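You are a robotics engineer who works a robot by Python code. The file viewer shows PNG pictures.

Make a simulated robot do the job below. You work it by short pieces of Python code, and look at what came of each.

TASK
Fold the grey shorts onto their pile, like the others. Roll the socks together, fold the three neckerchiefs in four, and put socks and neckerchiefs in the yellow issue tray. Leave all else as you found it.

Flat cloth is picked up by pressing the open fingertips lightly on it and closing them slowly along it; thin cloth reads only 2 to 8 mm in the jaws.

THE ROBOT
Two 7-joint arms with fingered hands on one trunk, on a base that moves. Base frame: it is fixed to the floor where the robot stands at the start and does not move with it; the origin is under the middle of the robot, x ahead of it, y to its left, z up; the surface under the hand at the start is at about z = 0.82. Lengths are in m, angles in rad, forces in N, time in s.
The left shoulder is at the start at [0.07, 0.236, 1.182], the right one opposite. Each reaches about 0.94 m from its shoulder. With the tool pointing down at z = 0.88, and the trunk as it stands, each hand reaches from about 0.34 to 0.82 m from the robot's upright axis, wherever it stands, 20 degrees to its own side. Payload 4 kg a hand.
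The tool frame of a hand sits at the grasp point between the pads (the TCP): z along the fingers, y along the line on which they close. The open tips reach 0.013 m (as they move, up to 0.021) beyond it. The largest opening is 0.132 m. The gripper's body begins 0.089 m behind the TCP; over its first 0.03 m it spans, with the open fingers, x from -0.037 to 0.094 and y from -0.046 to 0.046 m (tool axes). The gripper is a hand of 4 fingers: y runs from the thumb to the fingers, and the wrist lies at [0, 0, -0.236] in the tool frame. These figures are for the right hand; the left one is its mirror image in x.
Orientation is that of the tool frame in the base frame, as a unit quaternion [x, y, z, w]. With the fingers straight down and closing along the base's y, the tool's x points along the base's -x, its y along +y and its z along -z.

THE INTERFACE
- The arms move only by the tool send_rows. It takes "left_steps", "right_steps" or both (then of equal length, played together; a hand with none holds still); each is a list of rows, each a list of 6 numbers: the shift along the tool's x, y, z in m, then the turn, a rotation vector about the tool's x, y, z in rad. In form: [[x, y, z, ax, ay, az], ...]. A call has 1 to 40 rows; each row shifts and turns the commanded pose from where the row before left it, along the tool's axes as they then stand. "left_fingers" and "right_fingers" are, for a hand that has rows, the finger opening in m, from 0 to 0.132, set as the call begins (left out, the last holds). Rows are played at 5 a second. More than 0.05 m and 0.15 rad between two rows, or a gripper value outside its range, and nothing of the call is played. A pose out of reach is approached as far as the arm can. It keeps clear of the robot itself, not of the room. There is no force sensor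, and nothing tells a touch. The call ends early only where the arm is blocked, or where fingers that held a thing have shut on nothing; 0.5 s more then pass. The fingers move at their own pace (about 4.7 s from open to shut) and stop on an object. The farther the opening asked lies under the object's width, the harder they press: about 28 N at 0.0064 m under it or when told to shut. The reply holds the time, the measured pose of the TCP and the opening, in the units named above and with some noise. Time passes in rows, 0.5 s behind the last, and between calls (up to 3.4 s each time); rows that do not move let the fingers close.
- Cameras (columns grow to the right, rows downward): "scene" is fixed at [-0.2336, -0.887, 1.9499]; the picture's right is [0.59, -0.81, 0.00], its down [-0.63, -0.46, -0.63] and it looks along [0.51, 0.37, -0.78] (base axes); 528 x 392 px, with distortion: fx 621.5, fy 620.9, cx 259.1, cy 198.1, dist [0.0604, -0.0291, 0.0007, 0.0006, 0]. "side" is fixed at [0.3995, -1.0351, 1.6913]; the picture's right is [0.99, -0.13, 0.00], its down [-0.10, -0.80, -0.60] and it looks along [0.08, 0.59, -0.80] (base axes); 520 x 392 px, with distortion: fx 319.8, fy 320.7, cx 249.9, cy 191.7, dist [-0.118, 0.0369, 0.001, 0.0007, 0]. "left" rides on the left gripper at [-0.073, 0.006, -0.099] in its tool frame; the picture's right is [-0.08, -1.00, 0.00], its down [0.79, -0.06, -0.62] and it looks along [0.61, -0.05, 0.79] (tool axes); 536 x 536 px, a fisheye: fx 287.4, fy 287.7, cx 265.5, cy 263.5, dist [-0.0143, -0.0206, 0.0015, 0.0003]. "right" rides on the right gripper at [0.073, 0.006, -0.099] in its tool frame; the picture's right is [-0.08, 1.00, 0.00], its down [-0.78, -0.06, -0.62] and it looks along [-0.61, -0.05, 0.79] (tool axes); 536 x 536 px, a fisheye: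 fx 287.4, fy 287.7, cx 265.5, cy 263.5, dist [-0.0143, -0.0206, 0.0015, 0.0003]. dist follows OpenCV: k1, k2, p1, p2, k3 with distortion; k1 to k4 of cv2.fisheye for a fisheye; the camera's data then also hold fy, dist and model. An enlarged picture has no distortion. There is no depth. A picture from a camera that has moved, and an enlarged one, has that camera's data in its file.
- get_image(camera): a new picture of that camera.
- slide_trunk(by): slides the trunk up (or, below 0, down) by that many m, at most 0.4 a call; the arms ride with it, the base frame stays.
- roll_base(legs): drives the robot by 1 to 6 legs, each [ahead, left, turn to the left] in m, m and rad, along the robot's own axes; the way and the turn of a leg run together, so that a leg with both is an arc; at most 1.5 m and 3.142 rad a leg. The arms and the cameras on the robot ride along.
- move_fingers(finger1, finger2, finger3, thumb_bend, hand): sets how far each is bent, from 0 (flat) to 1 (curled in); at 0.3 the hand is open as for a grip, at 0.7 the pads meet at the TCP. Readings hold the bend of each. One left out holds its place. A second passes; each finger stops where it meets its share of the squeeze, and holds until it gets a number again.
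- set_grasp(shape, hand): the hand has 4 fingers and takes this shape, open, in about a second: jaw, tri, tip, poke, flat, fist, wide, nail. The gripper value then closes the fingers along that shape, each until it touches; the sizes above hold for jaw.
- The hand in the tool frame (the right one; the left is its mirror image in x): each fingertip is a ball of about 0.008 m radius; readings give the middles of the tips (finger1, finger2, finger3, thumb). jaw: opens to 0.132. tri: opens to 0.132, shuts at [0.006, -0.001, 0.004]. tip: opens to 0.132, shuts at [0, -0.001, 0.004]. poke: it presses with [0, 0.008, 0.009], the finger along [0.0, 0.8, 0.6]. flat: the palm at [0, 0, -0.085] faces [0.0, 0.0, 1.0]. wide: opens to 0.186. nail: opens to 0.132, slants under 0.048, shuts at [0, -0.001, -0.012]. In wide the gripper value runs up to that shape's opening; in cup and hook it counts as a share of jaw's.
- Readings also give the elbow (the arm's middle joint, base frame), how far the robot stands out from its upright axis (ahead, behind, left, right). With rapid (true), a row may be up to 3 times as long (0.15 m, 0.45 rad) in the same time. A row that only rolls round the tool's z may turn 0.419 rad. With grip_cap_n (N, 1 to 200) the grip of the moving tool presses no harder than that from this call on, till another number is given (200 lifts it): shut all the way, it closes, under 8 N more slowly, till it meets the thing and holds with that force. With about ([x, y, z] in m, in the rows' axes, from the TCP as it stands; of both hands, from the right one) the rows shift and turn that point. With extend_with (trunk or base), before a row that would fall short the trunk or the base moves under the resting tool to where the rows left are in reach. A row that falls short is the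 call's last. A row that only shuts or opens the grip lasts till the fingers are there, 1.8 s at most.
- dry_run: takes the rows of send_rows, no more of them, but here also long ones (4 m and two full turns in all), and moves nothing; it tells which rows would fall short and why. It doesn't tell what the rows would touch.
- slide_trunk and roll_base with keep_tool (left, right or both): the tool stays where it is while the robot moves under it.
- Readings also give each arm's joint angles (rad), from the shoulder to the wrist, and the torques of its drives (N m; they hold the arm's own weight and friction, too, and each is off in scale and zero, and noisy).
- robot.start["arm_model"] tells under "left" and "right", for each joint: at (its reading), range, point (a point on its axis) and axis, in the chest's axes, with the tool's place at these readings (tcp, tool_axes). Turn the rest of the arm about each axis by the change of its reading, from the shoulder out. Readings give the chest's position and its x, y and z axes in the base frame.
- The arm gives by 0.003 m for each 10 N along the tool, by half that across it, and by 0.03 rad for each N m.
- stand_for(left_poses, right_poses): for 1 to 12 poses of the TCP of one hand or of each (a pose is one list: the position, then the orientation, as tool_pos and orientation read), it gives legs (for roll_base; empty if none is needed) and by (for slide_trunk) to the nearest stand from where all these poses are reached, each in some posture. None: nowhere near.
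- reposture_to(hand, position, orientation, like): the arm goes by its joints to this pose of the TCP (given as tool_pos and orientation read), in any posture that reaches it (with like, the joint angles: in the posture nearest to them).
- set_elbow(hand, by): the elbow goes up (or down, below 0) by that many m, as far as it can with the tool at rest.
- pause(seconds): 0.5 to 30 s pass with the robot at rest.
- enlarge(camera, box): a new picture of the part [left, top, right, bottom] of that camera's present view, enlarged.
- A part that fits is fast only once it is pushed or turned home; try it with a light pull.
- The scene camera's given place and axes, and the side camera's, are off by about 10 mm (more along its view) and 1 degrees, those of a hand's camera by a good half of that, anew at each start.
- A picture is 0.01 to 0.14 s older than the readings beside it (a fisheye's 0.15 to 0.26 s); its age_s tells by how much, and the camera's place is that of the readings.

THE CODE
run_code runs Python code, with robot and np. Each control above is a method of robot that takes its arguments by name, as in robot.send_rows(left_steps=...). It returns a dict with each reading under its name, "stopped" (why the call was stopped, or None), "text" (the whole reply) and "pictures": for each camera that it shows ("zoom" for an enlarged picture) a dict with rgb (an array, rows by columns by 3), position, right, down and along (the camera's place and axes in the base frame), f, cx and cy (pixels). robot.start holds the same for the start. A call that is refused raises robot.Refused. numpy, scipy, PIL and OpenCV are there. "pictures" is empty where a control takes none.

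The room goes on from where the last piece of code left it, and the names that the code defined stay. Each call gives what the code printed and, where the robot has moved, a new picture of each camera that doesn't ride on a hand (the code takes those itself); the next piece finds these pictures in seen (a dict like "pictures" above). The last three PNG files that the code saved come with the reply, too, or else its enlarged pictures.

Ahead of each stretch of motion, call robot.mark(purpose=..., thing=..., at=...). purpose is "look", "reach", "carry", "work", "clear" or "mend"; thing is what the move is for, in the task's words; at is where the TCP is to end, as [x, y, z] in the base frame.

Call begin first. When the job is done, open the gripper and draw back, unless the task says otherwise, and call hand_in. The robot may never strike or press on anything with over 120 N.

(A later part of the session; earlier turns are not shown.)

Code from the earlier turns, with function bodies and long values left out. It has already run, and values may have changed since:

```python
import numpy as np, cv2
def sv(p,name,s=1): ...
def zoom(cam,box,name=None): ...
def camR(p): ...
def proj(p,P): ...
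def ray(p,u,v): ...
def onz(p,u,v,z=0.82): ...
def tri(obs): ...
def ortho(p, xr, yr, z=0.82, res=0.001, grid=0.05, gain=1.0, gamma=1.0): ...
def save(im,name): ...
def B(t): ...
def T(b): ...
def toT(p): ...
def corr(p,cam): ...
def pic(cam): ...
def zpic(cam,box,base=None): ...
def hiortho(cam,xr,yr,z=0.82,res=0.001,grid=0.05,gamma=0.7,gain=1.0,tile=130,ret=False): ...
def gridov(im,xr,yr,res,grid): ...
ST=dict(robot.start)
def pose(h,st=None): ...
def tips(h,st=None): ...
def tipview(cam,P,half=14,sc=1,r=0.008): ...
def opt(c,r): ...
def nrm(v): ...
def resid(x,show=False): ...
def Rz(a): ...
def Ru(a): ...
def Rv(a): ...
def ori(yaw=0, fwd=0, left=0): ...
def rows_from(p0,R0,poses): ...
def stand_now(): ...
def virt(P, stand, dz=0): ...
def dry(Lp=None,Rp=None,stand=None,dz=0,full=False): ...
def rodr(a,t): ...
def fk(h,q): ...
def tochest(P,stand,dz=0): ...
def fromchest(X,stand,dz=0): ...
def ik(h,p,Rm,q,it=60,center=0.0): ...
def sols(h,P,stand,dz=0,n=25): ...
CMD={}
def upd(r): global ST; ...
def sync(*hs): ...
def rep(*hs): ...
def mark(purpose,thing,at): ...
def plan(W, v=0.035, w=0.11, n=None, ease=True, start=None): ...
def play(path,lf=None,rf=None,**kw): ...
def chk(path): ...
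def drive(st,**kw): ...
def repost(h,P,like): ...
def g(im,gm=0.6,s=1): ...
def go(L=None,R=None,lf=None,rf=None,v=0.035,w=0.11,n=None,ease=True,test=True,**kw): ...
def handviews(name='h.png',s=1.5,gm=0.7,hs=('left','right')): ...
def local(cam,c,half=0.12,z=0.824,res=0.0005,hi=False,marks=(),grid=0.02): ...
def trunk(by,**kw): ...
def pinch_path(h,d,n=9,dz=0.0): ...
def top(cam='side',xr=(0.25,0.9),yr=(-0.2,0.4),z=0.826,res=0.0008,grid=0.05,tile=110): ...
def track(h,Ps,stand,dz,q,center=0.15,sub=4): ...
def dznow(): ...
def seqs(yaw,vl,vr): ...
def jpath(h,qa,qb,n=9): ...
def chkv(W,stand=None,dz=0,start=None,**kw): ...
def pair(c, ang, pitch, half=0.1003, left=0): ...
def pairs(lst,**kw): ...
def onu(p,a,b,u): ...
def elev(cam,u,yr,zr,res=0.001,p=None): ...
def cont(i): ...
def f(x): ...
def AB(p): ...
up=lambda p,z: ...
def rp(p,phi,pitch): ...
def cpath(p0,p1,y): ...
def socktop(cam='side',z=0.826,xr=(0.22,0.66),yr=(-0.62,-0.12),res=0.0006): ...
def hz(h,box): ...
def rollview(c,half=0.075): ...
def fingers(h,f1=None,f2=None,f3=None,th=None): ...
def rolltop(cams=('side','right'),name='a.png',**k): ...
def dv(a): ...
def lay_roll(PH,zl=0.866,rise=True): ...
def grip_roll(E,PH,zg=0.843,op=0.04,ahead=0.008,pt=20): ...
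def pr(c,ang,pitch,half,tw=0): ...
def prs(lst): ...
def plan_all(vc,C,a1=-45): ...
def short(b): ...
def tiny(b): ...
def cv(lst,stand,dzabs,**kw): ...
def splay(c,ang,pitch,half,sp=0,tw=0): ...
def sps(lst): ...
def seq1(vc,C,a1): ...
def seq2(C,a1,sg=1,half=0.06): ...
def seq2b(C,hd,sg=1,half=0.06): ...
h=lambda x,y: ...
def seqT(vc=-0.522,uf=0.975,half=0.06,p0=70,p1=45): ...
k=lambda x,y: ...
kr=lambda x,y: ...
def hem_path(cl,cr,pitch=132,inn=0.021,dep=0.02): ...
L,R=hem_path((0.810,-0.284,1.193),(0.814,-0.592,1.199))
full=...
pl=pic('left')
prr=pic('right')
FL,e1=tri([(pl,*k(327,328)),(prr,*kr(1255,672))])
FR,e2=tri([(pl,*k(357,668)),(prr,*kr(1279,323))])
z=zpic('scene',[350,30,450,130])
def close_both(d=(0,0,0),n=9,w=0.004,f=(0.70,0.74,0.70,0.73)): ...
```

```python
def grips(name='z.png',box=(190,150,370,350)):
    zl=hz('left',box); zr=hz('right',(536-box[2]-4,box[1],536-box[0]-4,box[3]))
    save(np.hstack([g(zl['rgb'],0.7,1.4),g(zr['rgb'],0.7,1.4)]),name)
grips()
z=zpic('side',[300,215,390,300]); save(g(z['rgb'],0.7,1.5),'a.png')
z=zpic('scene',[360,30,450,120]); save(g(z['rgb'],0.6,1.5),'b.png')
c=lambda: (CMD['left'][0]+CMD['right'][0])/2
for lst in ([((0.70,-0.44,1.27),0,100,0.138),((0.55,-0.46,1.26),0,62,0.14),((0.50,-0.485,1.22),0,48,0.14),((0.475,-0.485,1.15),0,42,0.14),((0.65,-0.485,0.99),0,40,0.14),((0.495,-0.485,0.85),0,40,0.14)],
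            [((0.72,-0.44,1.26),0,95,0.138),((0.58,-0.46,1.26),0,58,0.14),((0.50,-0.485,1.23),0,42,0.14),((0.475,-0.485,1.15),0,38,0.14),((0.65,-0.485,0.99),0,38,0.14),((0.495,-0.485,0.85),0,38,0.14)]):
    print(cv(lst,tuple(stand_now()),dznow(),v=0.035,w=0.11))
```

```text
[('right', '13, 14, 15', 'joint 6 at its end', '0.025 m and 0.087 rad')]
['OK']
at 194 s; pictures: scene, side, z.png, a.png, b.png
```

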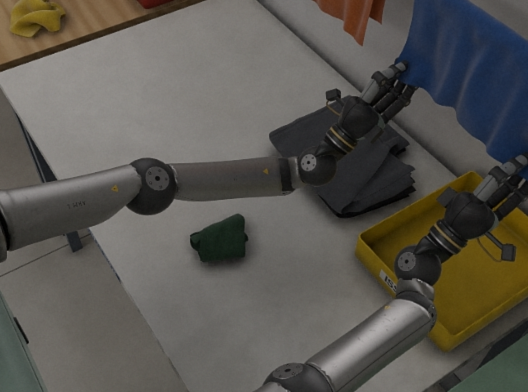

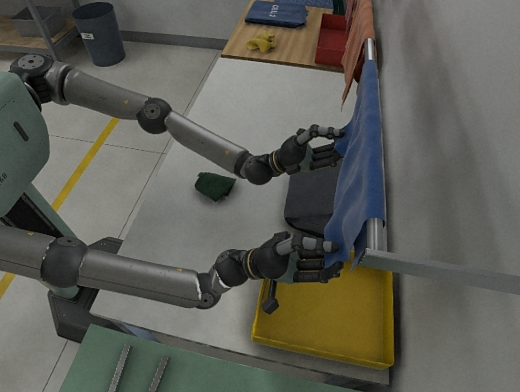

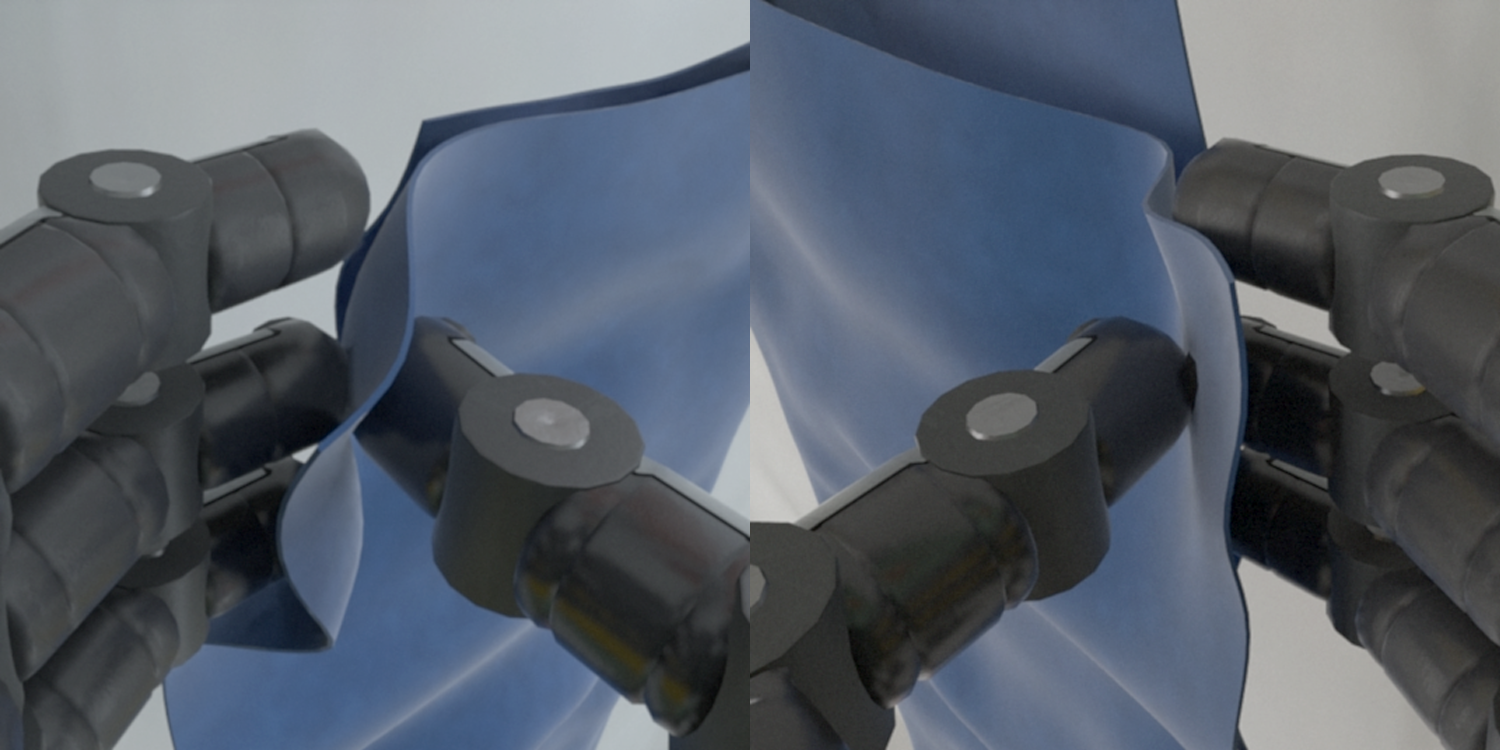

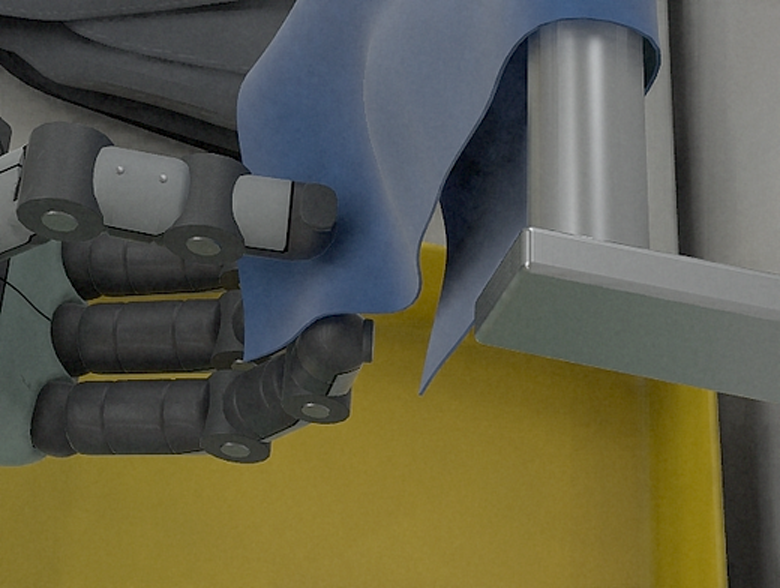

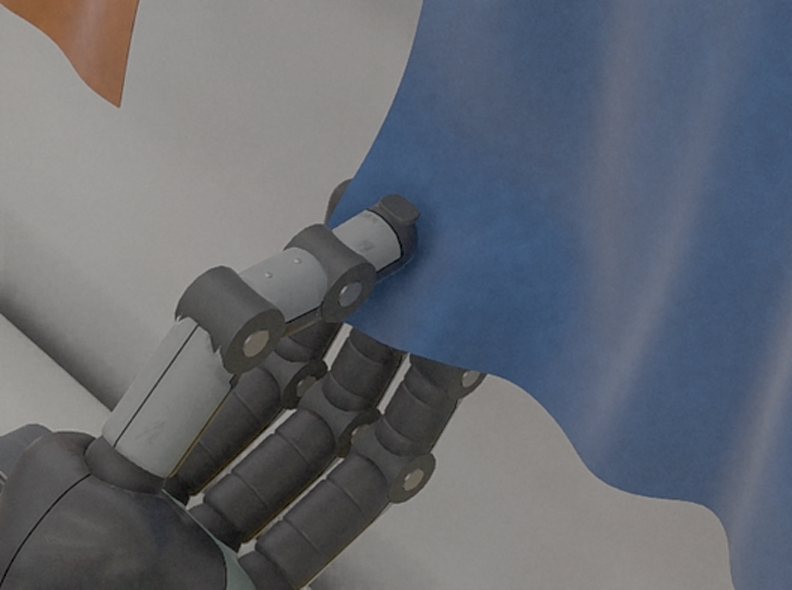

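```python
mark('carry','blue neckerchief',(0.50,-0.485,1.23))
L,R=prs([((0.72,-0.44,1.26),0,95,0.137),((0.58,-0.46,1.26),0,58,0.14),((0.50,-0.485,1.225),0,42,0.14)])
go(L,R,v=0.028,w=0.10); rep(); handviews()
```

```text
left p [ 0.5   -0.344  1.224] dev [-0.1  0.6 -0.6] rot [0.002 0.    0.003] w 0.0137 q [ 2.41  0.55 -1.75  1.96 -1.42  0.03 -0.16] elb [ 0.2  -0.08  1.44]
right p [ 0.5   -0.623  1.226] dev [0.1 1.6 0.8] rot [-0.003  0.    -0.004] w 0.0137 q [ 2.43  0.63 -1.78  1.98 -1.41  0.04 -0.22] elb [ 0.18 -0.88  1.43]
at 201 s; pictures: scene, side, h.png
```

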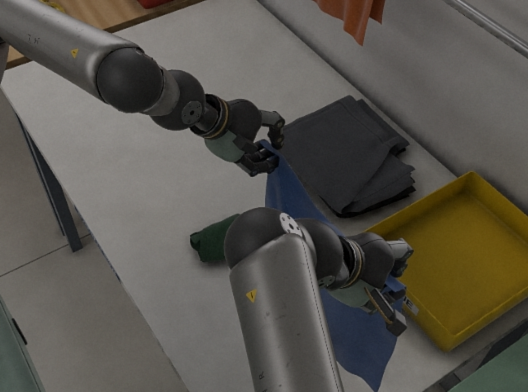

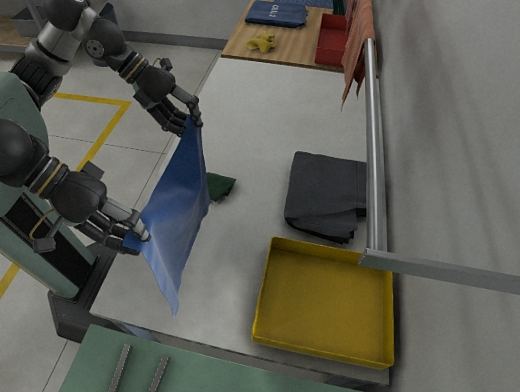

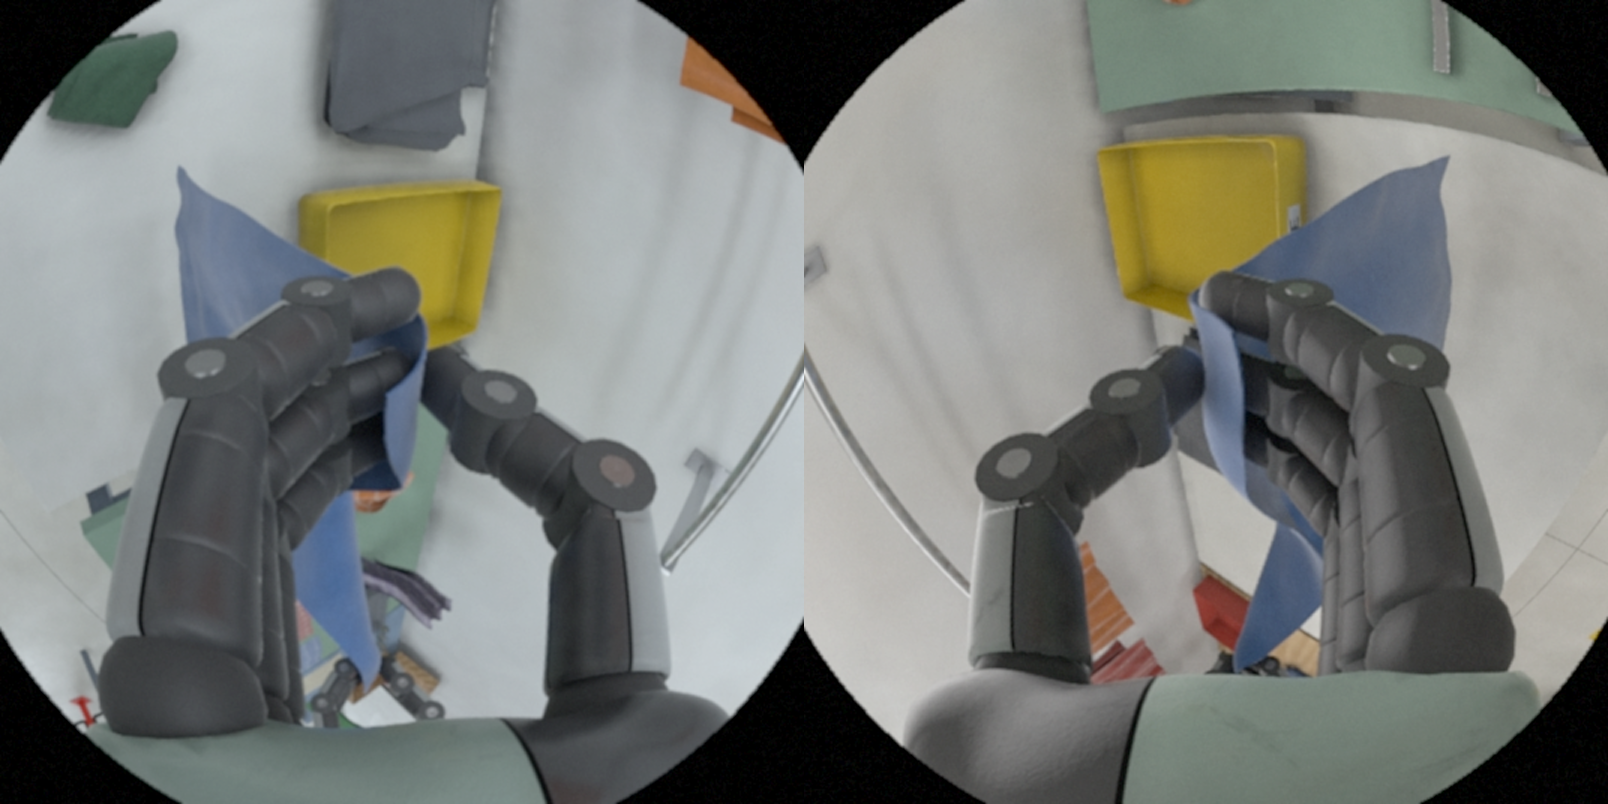

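```python
zs=zpic('side',[90,100,270,330]); save(g(zs['rgb'],0.7,2),'a.png')
zc=zpic('scene',[230,120,440,392]); save(g(zc['rgb'],0.6,2),'b.png')
pl=pic('left'); prr=pic('right'); save(np.hstack([g(pl['rgb'],0.7,1.5),g(prr['rgb'],0.7,1.5)]),'h.png')
```

```text
at 203 s; pictures: a.png, b.png, h.png
```

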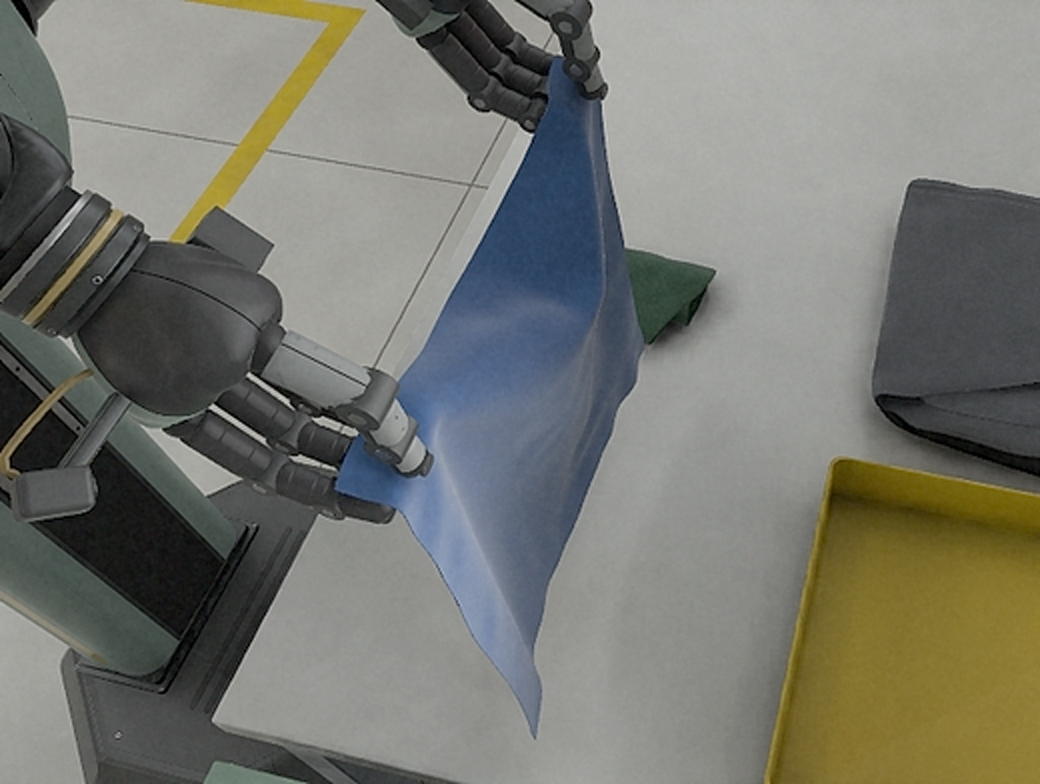

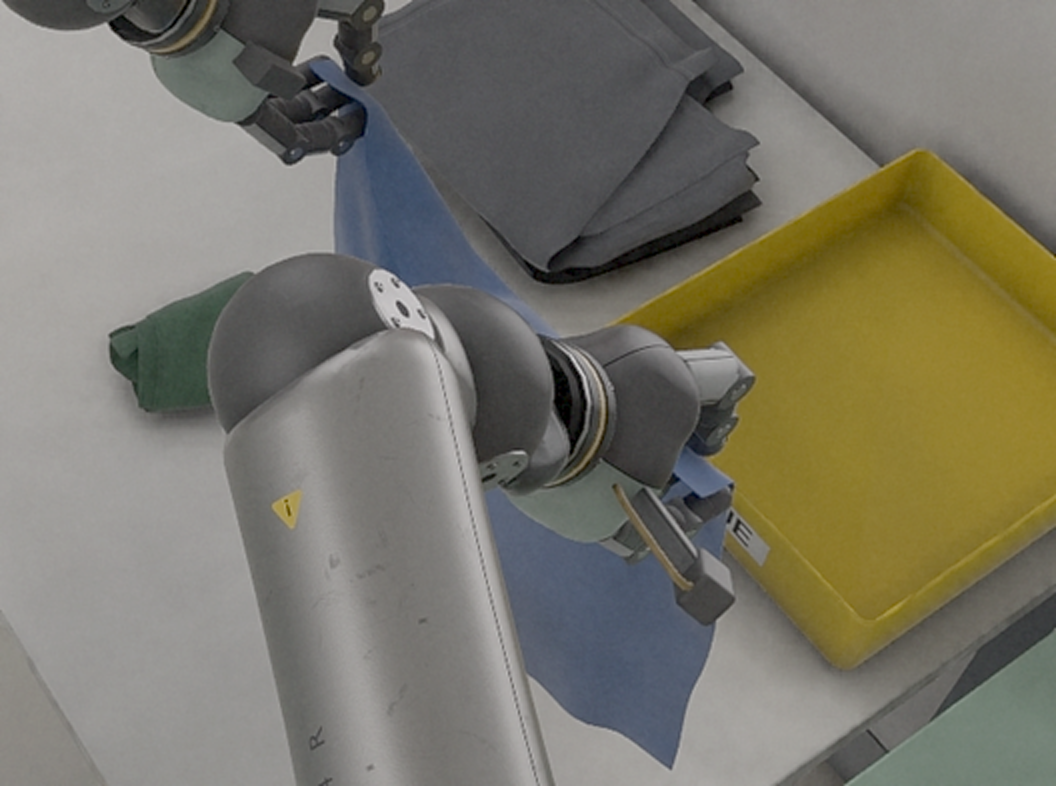

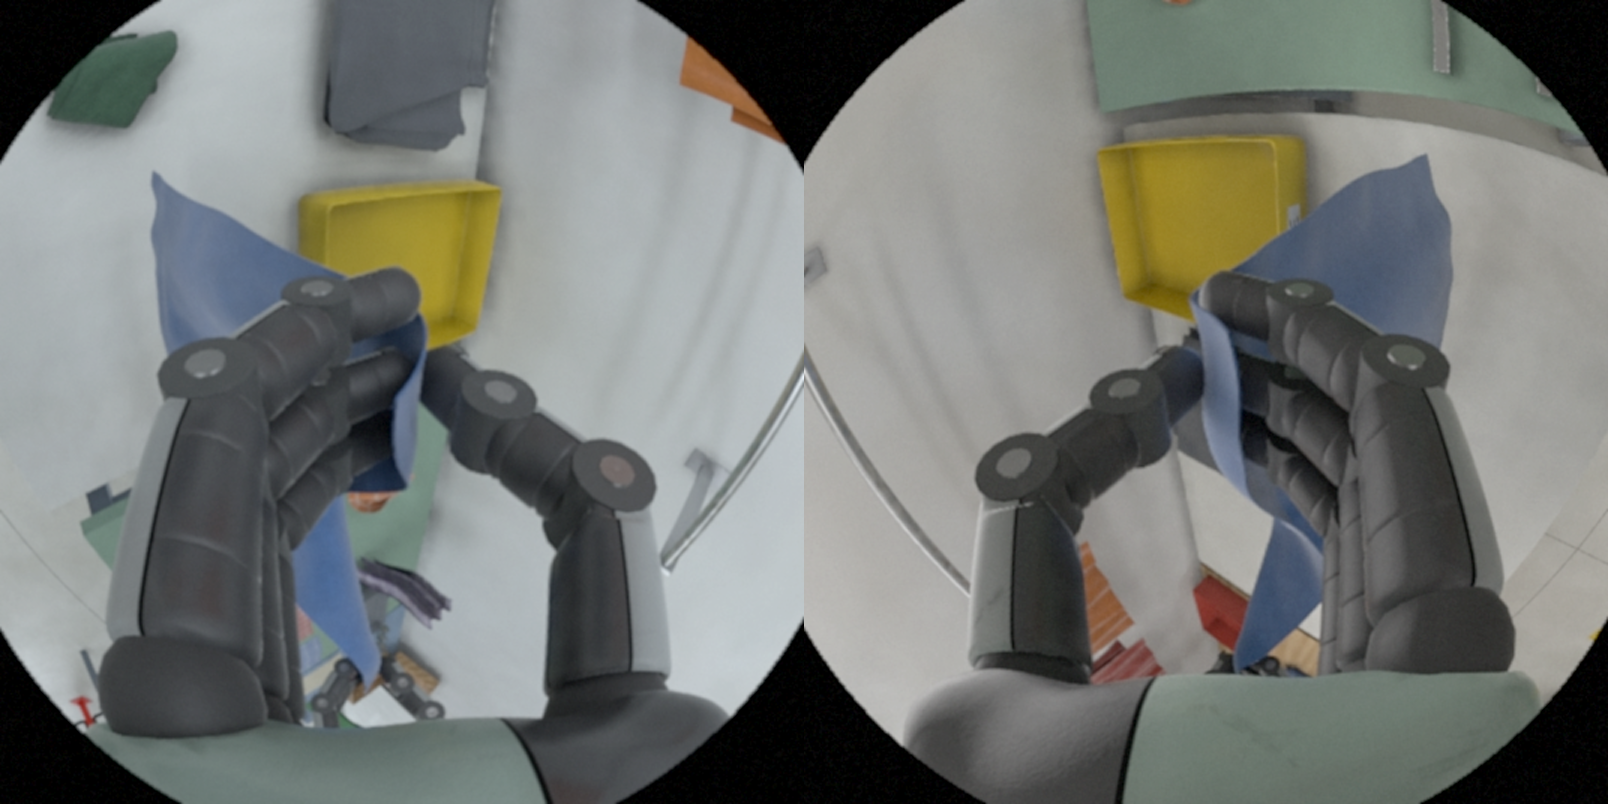

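```python
print('BR',tri([(zs,*h(535,738)),(zc,*h(671,768))]),tri([(zs,*h(535,738)),(zc,*h(671,768)),(prr,*kr(1426,154))]))
print('BL',tri([(zs,*h(644,345)),(pl,*k(154,172))]))
print('TR',tri([(zs,*h(337,491)),(zc,*h(700,497))]),'TL',tri([(zs,*h(554,57)),(zc,*h(310,63))]))
print('top edge',[onu(zs,*h(*q),0.492) for q in [(400,380),(440,315),(480,240),(520,165),(545,115)]])
save(elev('side',0.50,(-0.72,-0.25),(0.85,1.28),0.0006),'e.png')
```

```text
BR (array([ 0.526, -0.667,  0.898]), [0.00026165285630981767, 0.00026165285630989595]) (array([ 0.527, -0.666,  0.899]), [0.0008624834178733026, 0.0007624617975521311, 0.0014741873727021158])
BL (array([ 0.504, -0.317,  0.9  ]), [0.0012388361287780979, 0.0012388361287780912])
TR (array([ 0.482, -0.65 ,  1.237]), [0.00022186370822585764, 0.0002218637082259641]) TL (array([ 0.479, -0.333,  1.242]), [0.0003630948657360624, 0.0003630948657359651])
top edge [array([ 0.492, -0.592,  1.251]), array([ 0.492, -0.546,  1.245]), array([ 0.492, -0.492,  1.243]), array([ 0.492, -0.43 ,  1.242]), array([ 0.492, -0.386,  1.242])]
at 203 s; pictures: e.png
```

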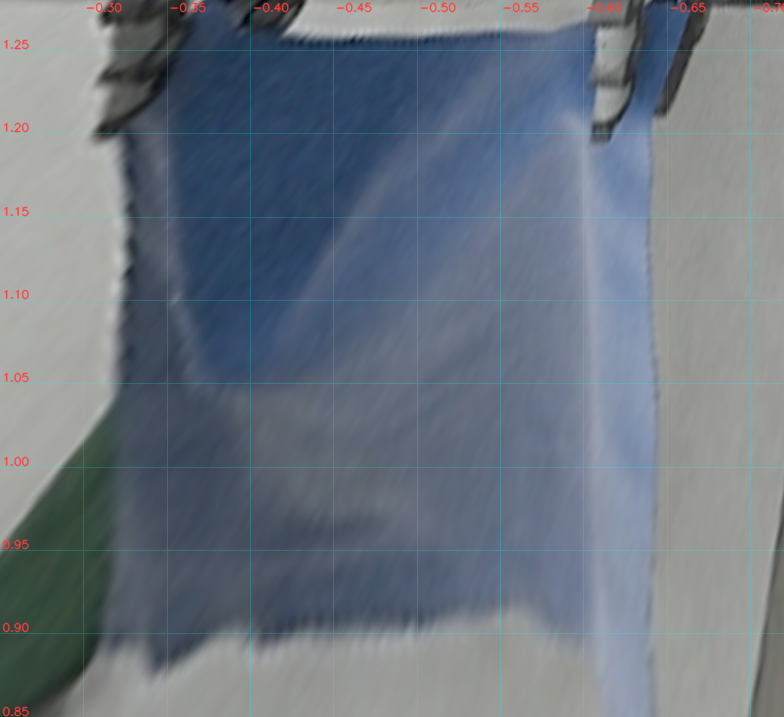

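```python
vc=-0.485; Hh=0.149
A=[((0.45,vc,1.175),0,38,Hh),((0.465,vc,1.145),0,38,Hh),((0.52,vc,1.105),0,38,Hh),((0.645,vc,0.982),0,38,Hh)]
Bk=[((0.59,vc,0.945),0,38,Hh),((0.495,vc,0.853),0,40,Hh)]
print(cv(A+Bk,tuple(stand_now()),dznow(),v=0.025,w=0.11))
mark('work','blue neckerchief',(0.645,vc,0.982))
go(*prs(A),v=0.024,w=0.10); rep(); handviews()
save(hiortho('side',(0.40,0.72),(-0.72,-0.27),0.823,0.0006,ret=True),'o.png')
```

```text
['OK']
left p [ 0.645 -0.335  0.982] dev [-0.4  1.3 -0.2] rot [ 0.003 -0.002  0.001] w 0.0137 q [ 2.01  0.4  -2.15  1.59 -0.91 -0.23 -0.39] elb [ 0.29 -0.12  1.33]
right p [ 0.645 -0.633  0.982] dev [-0.4  0.8  0. ] rot [-0.001  0.003 -0.001] w 0.0137 q [ 1.97  0.5  -2.09  1.61 -0.93 -0.25 -0.48] elb [ 0.28 -0.85  1.32]
at 208 s; pictures: scene, side, h.png, o.png
```

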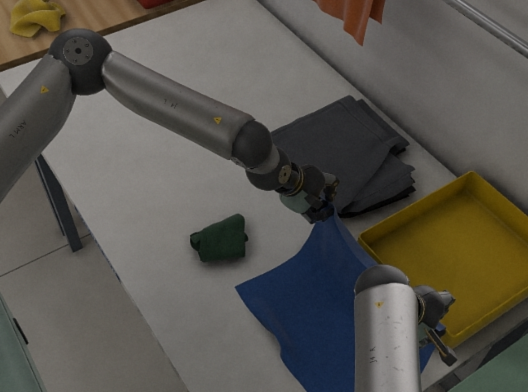

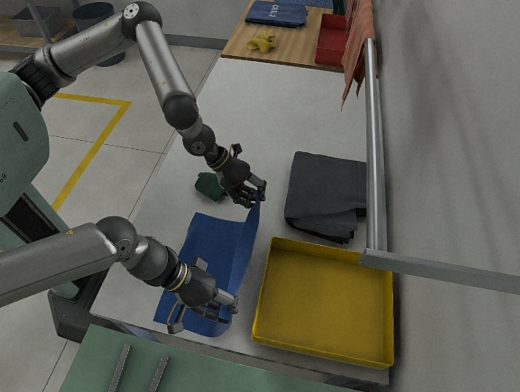

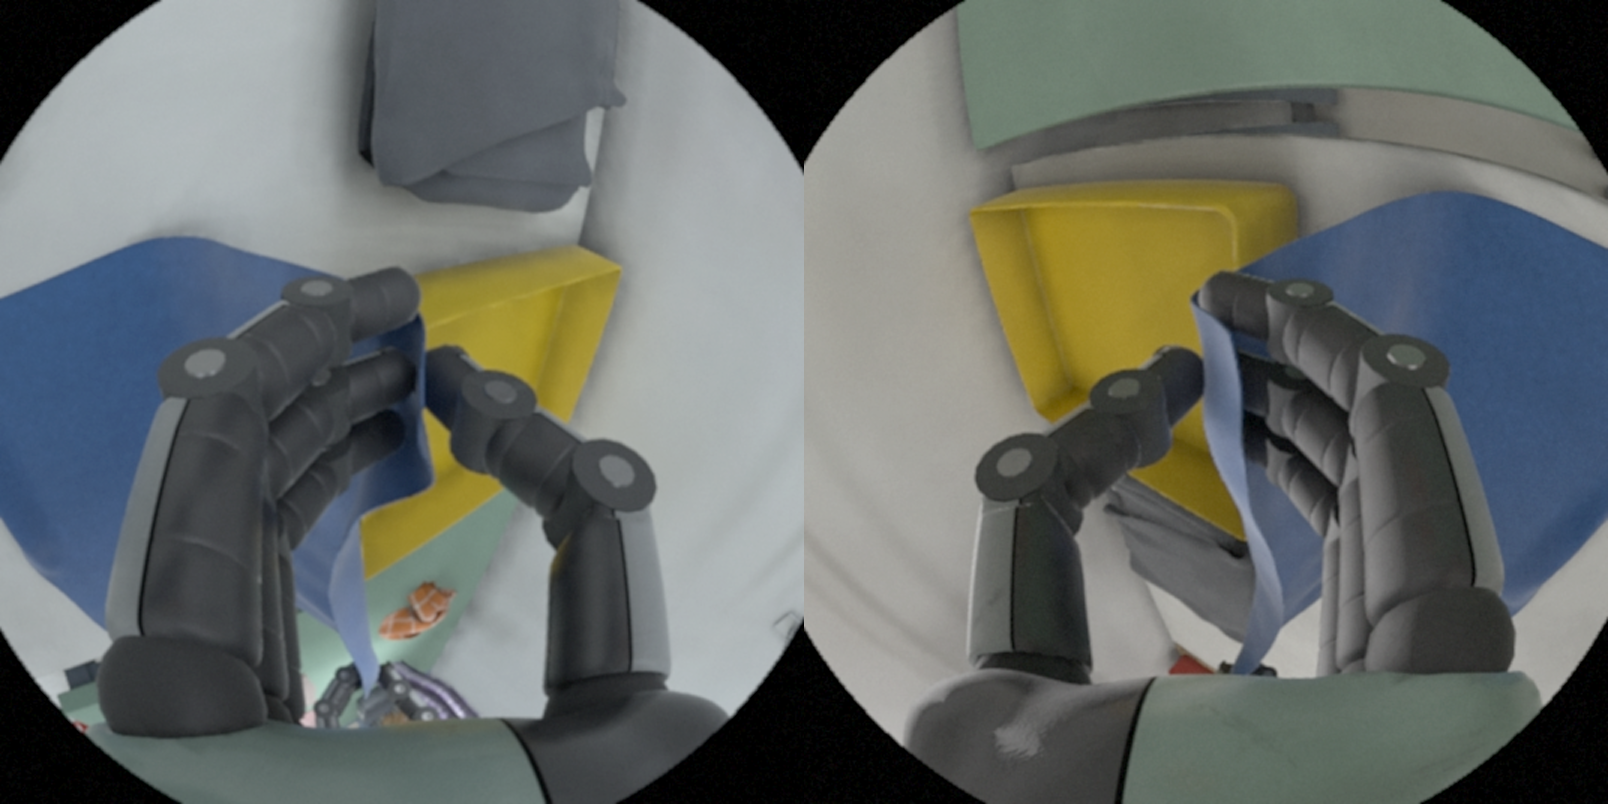

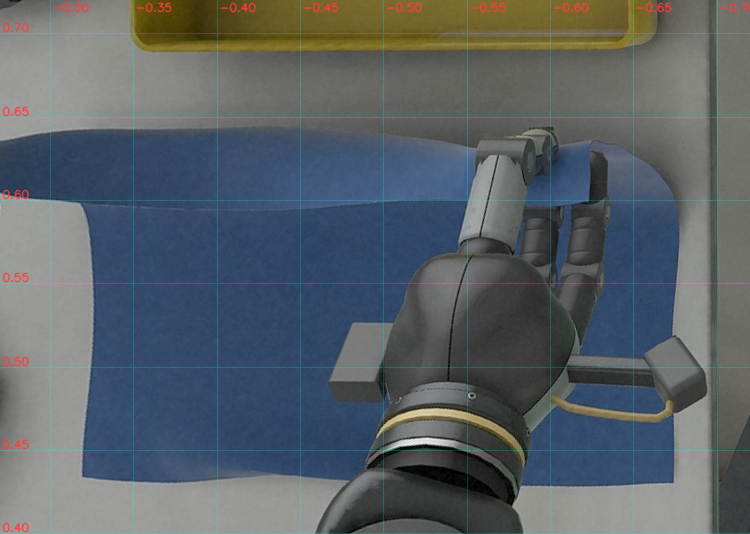

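```python
def side_elev(p,v,ur,zr,res=0.0005,gm=0.6):
    us=np.arange(ur[0],ur[1],res); zz=np.arange(zr[1],zr[0],-res); Z,U=np.meshgrid(zz,us,indexing='ij')
    uv=proj(p,np.stack([U,np.full_like(U,v),Z],-1)).astype(np.float32)
    im=np.ascontiguousarray(g(cv2.remap(p['rgb'],uv[...,0],uv[...,1],cv2.INTER_CUBIC),gm))
    for u in np.arange(np.ceil(ur[0]/0.05)*0.05,ur[1],0.05):
        x=int((u-ur[0])/res); cv2.line(im,(x,0),(x,im.shape[0]),(0,220,220),1); cv2.putText(im,'%.2f'%u,(x+2,14),0,0.45,(255,60,60),1)
    for z in np.arange(np.ceil(zr[0]/0.05)*0.05,zr[1],0.05):
        y=int((zr[1]-z)/res); cv2.line(im,(0,y),(im.shape[1],y),(0,220,220),1); cv2.putText(im,'%.2f'%z,(2,y-2),0,0.45,(255,60,60),1)
    return im
zc=zpic('scene',[220,180,380,330])
save(np.vstack([np.hstack([side_elev(zc,-0.32,(0.38,0.70),(0.79,1.03)),side_elev(pic('left'),-0.32,(0.38,0.70),(0.79,1.03))]),
  np.hstack([side_elev(zpic('side',[140,260,260,360]),-0.67,(0.38,0.70),(0.79,1.03)),side_elev(pic('right'),-0.67,(0.38,0.70),(0.79,1.03))])]),'e.png')
save(hiortho('scene',(0.38,0.72),(-0.72,-0.27),0.823,0.0006,ret=True),'o.png')
```

```text
at 208 s; pictures: e.png, o.png
```

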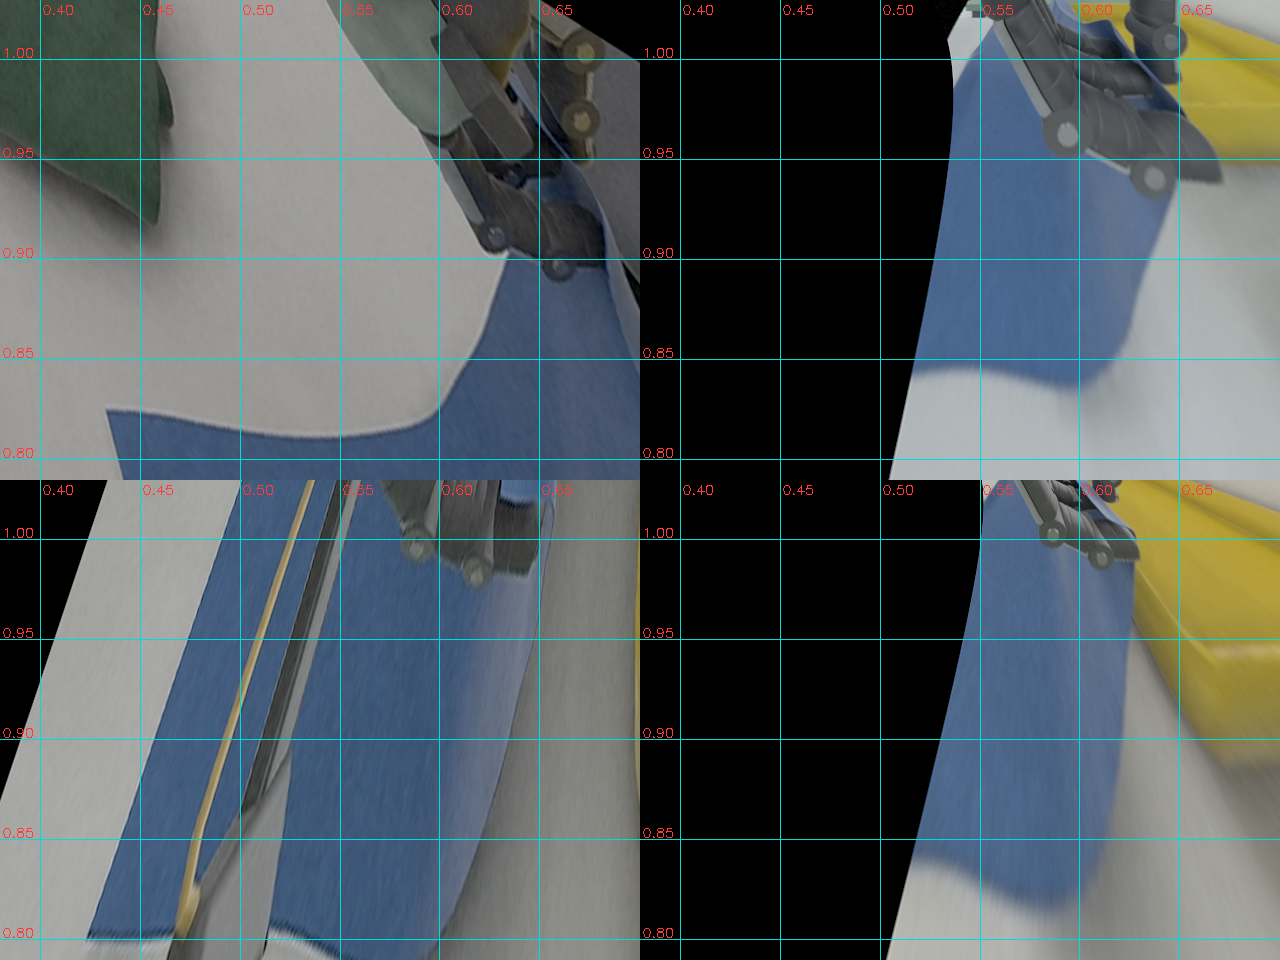

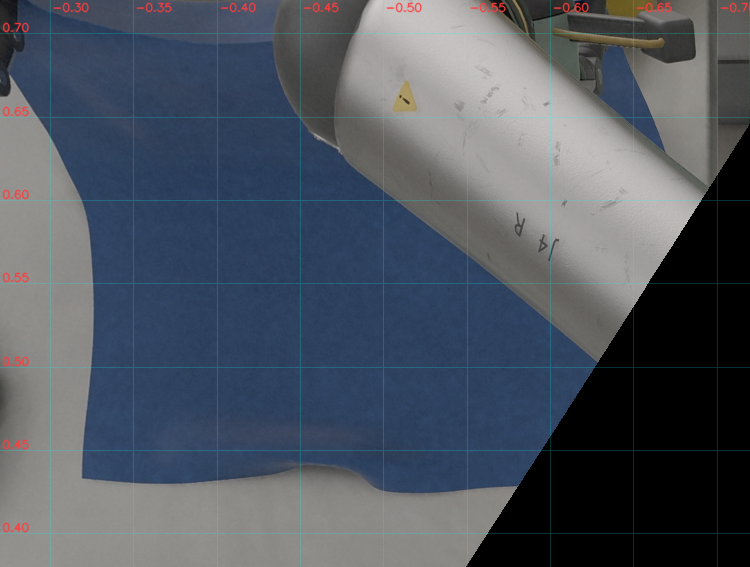

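```python
vc=-0.49; Hh=0.152
Bk=[((0.60,vc+0.003,0.968),0,38,Hh-0.001),((0.55,vc,0.943),0,38,Hh),((0.50,vc,0.902),0,39,Hh),((0.472,vc,0.868),0,40,Hh),((0.460,vc,0.852),0,40,Hh)]
mark('work','blue neckerchief',(0.46,vc,0.852))
go(*prs(Bk),v=0.022,w=0.10); rep(); handviews()
save(hiortho('side',(0.36,0.68),(-0.72,-0.27),0.825,0.0006,ret=True),'o.png')
save(np.hstack([side_elev(pic('left'),-0.322,(0.38,0.66),(0.79,0.93)),side_elev(pic('right'),-0.675,(0.38,0.66),(0.79,0.93))]),'e.png')
```

```text
left p [ 0.461 -0.337  0.852] dev [ 0.8  1.1 -0.2] rot [0.    0.003 0.   ] w 0.0137 q [ 1.81  0.45 -2.22  2.15 -1.03 -0.79  0.04] elb [ 0.3  -0.1   1.27]
right p [ 0.46  -0.641  0.853] dev [0.3 0.8 0.8] rot [0.    0.003 0.   ] w 0.0137 q [ 1.79  0.65 -2.2   2.19 -0.95 -0.83 -0.18] elb [ 0.27 -0.89  1.25]
at 211 s; pictures: scene, side, h.png, o.png, e.png
```

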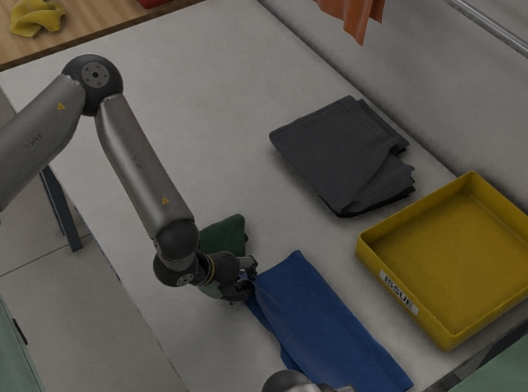

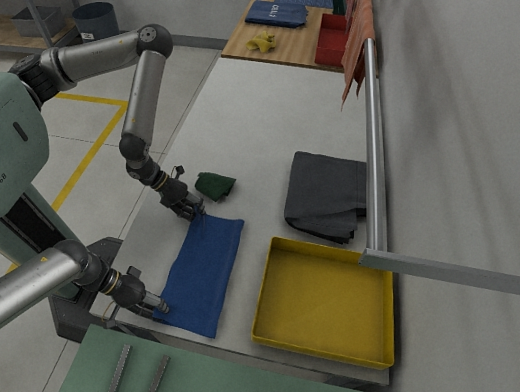

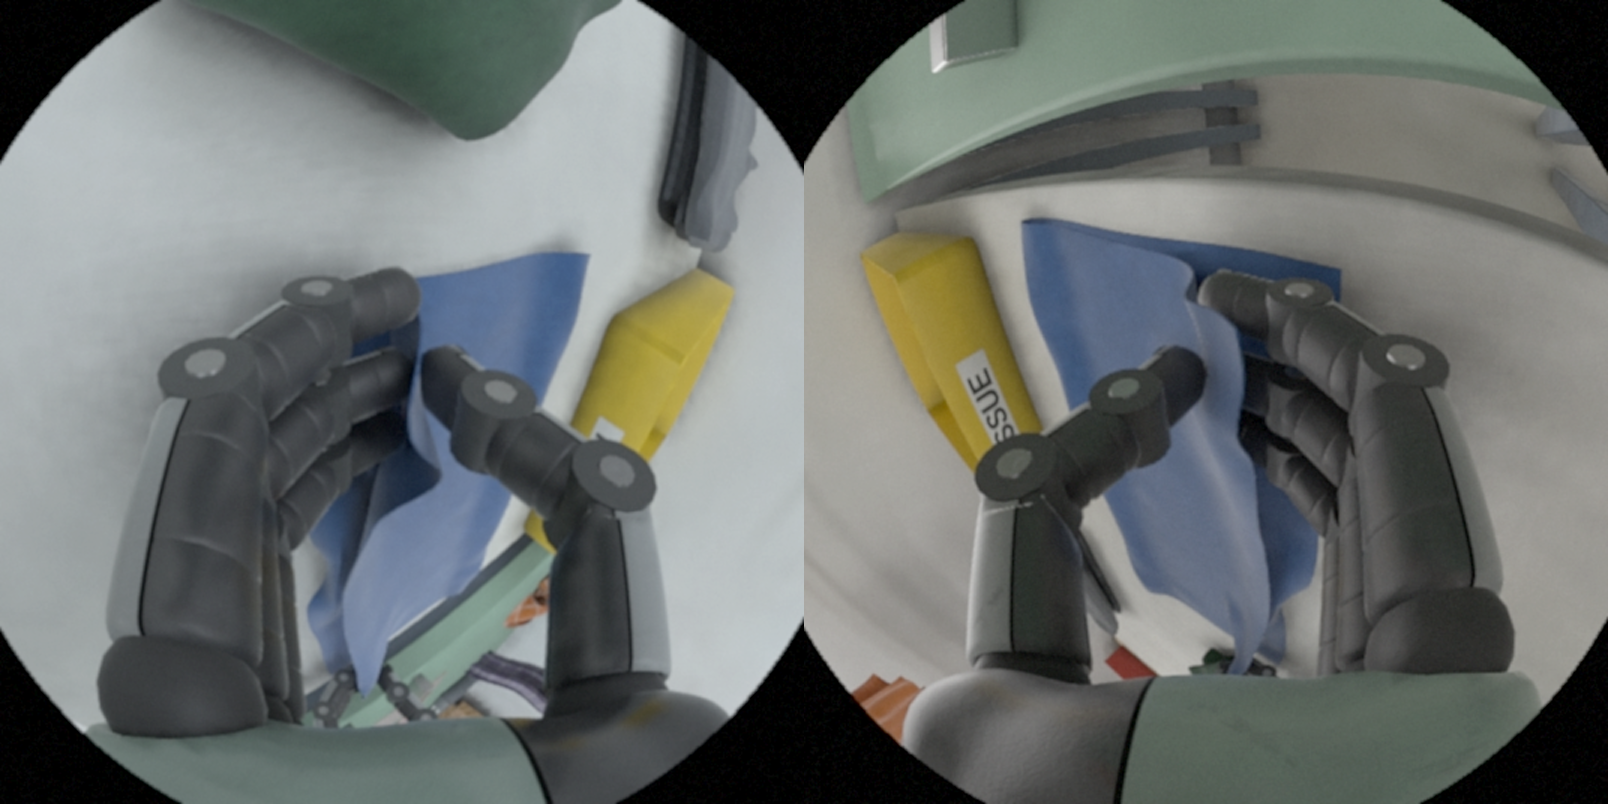

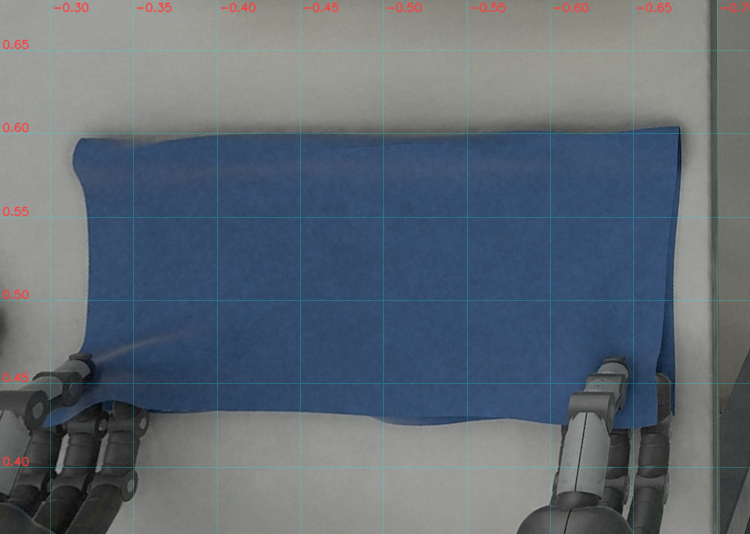

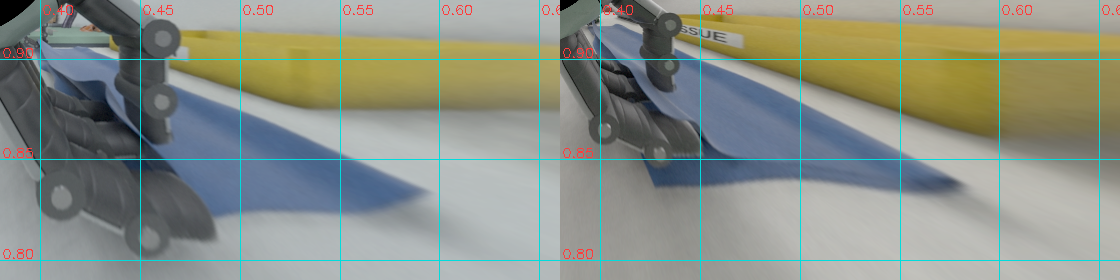

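```python
def release1(w=0.048,d=np.array([1.,0,0]),endz=0.94):
    path={}
    for hh in('left','right'):
        p,Rm=CMD[hh]; off=[(0,0.001),(0.002,0.003),(0.005,0.005),(0.010,0.007),(0.017,0.009),(0.026,0.011),(0.036,0.014),(0.046,0.020),(0.053,0.032),(0.055,0.05),(0.05,0.07),(0.045,0.082)]
        path[hh]=[(p-a*d+[0,0,b],Rm) for a,b in off]
    b=chk(path); assert b==['every row is in reach'],b
    return play(path,w,w)
mark('clear','blue neckerchief',(0.415,vc,0.934))
release1(); rep()
save(hiortho('side',(0.36,0.68),(-0.72,-0.27),0.825,0.0006,ret=True),'o.png'); handviews()
```

```text
left p [ 0.415 -0.337  0.933] dev [ 0.5  1.  -1.1] rot [0.003 0.004 0.   ] w 0.0481 q [ 2.    0.44 -2.11  2.39 -1.28 -0.64  0.35] elb [ 0.29 -0.11  1.33]
right p [ 0.415 -0.64   0.934] dev [0.3 1.7 0. ] rot [-0.002  0.    -0.   ] w 0.0473 q [ 1.98  0.63 -2.11  2.43 -1.26 -0.68  0.18] elb [ 0.26 -0.89  1.31]
at 216 s; pictures: scene, side, o.png, h.png
```

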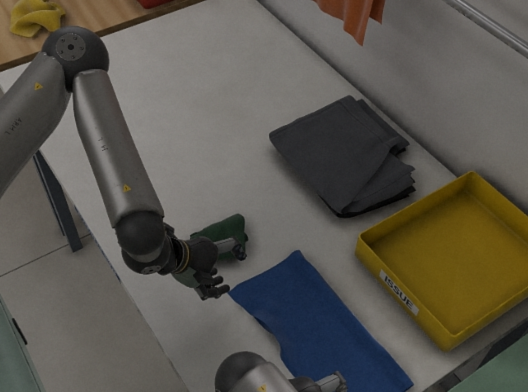

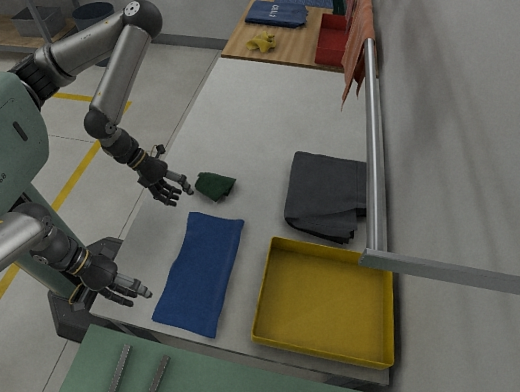

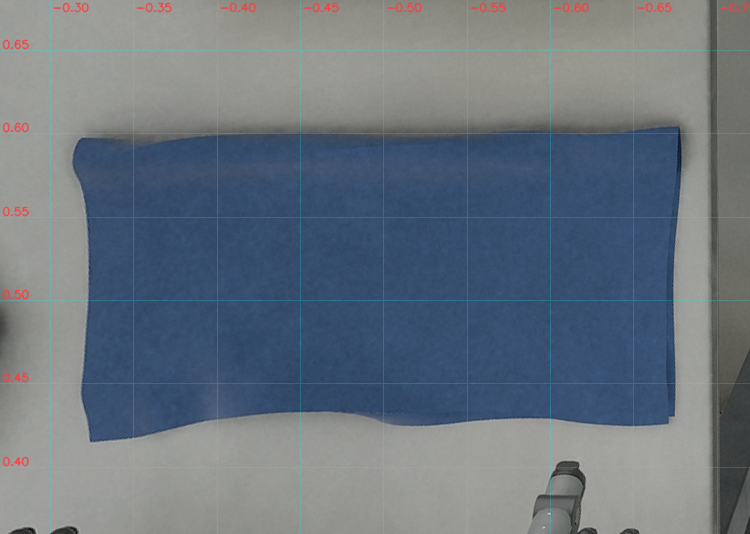

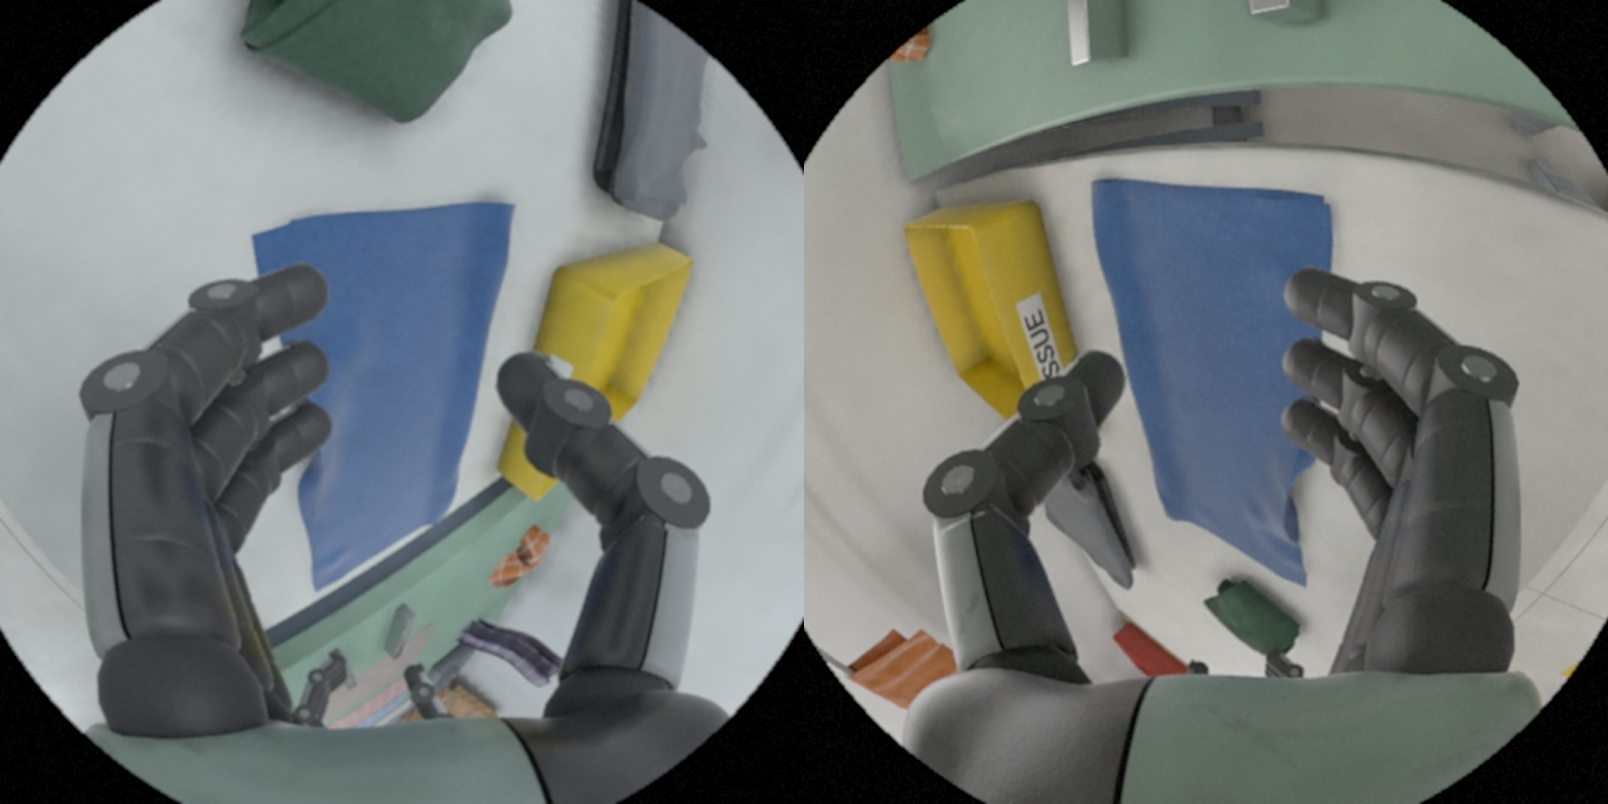

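```python
C=np.array([0.514,-0.4975,0]); hf=0.054
def seqP(C,hd,a2,hf=0.054):
    return [(up(C,0.925),(hd+a2)/2,14,0.10),(up(C,0.875),a2,0,hf),(up(C,0.834),a2,0,hf),(up(C,0.93),a2,0,hf),(up(C,1.02),a2+(hd-a2)*0.25,15,hf),(up(C,1.075),hd+8*np.sign(hd)*-1,45,hf)]
for st in ((-0.01,-0.28,-35),(0.0,-0.25,-38),(0.0,-0.31,-32),(-0.02,-0.22,-40),(-0.03,-0.27,-35)):
    print(st,(Rz(-st[2])@(C-[st[0],st[1],0]))[:2],cv(seqP(C,st[2],-90),st,dznow(),v=0.03,w=0.11))
```

```text
(-0.01, -0.28, -35) [0.554 0.122] ['OK']
(0.0, -0.25, -38) [0.557 0.121] ['OK']
(0.0, -0.31, -32) [0.535 0.113] ['OK']
(-0.02, -0.22, -40) [0.587 0.131] [('left', '13', 'the arm would meet the other arm', '0.008 m and 0.035 rad')]
(-0.03, -0.27, -35) [0.576 0.126] ['OK']
at 216 s; pictures: scene, side
```

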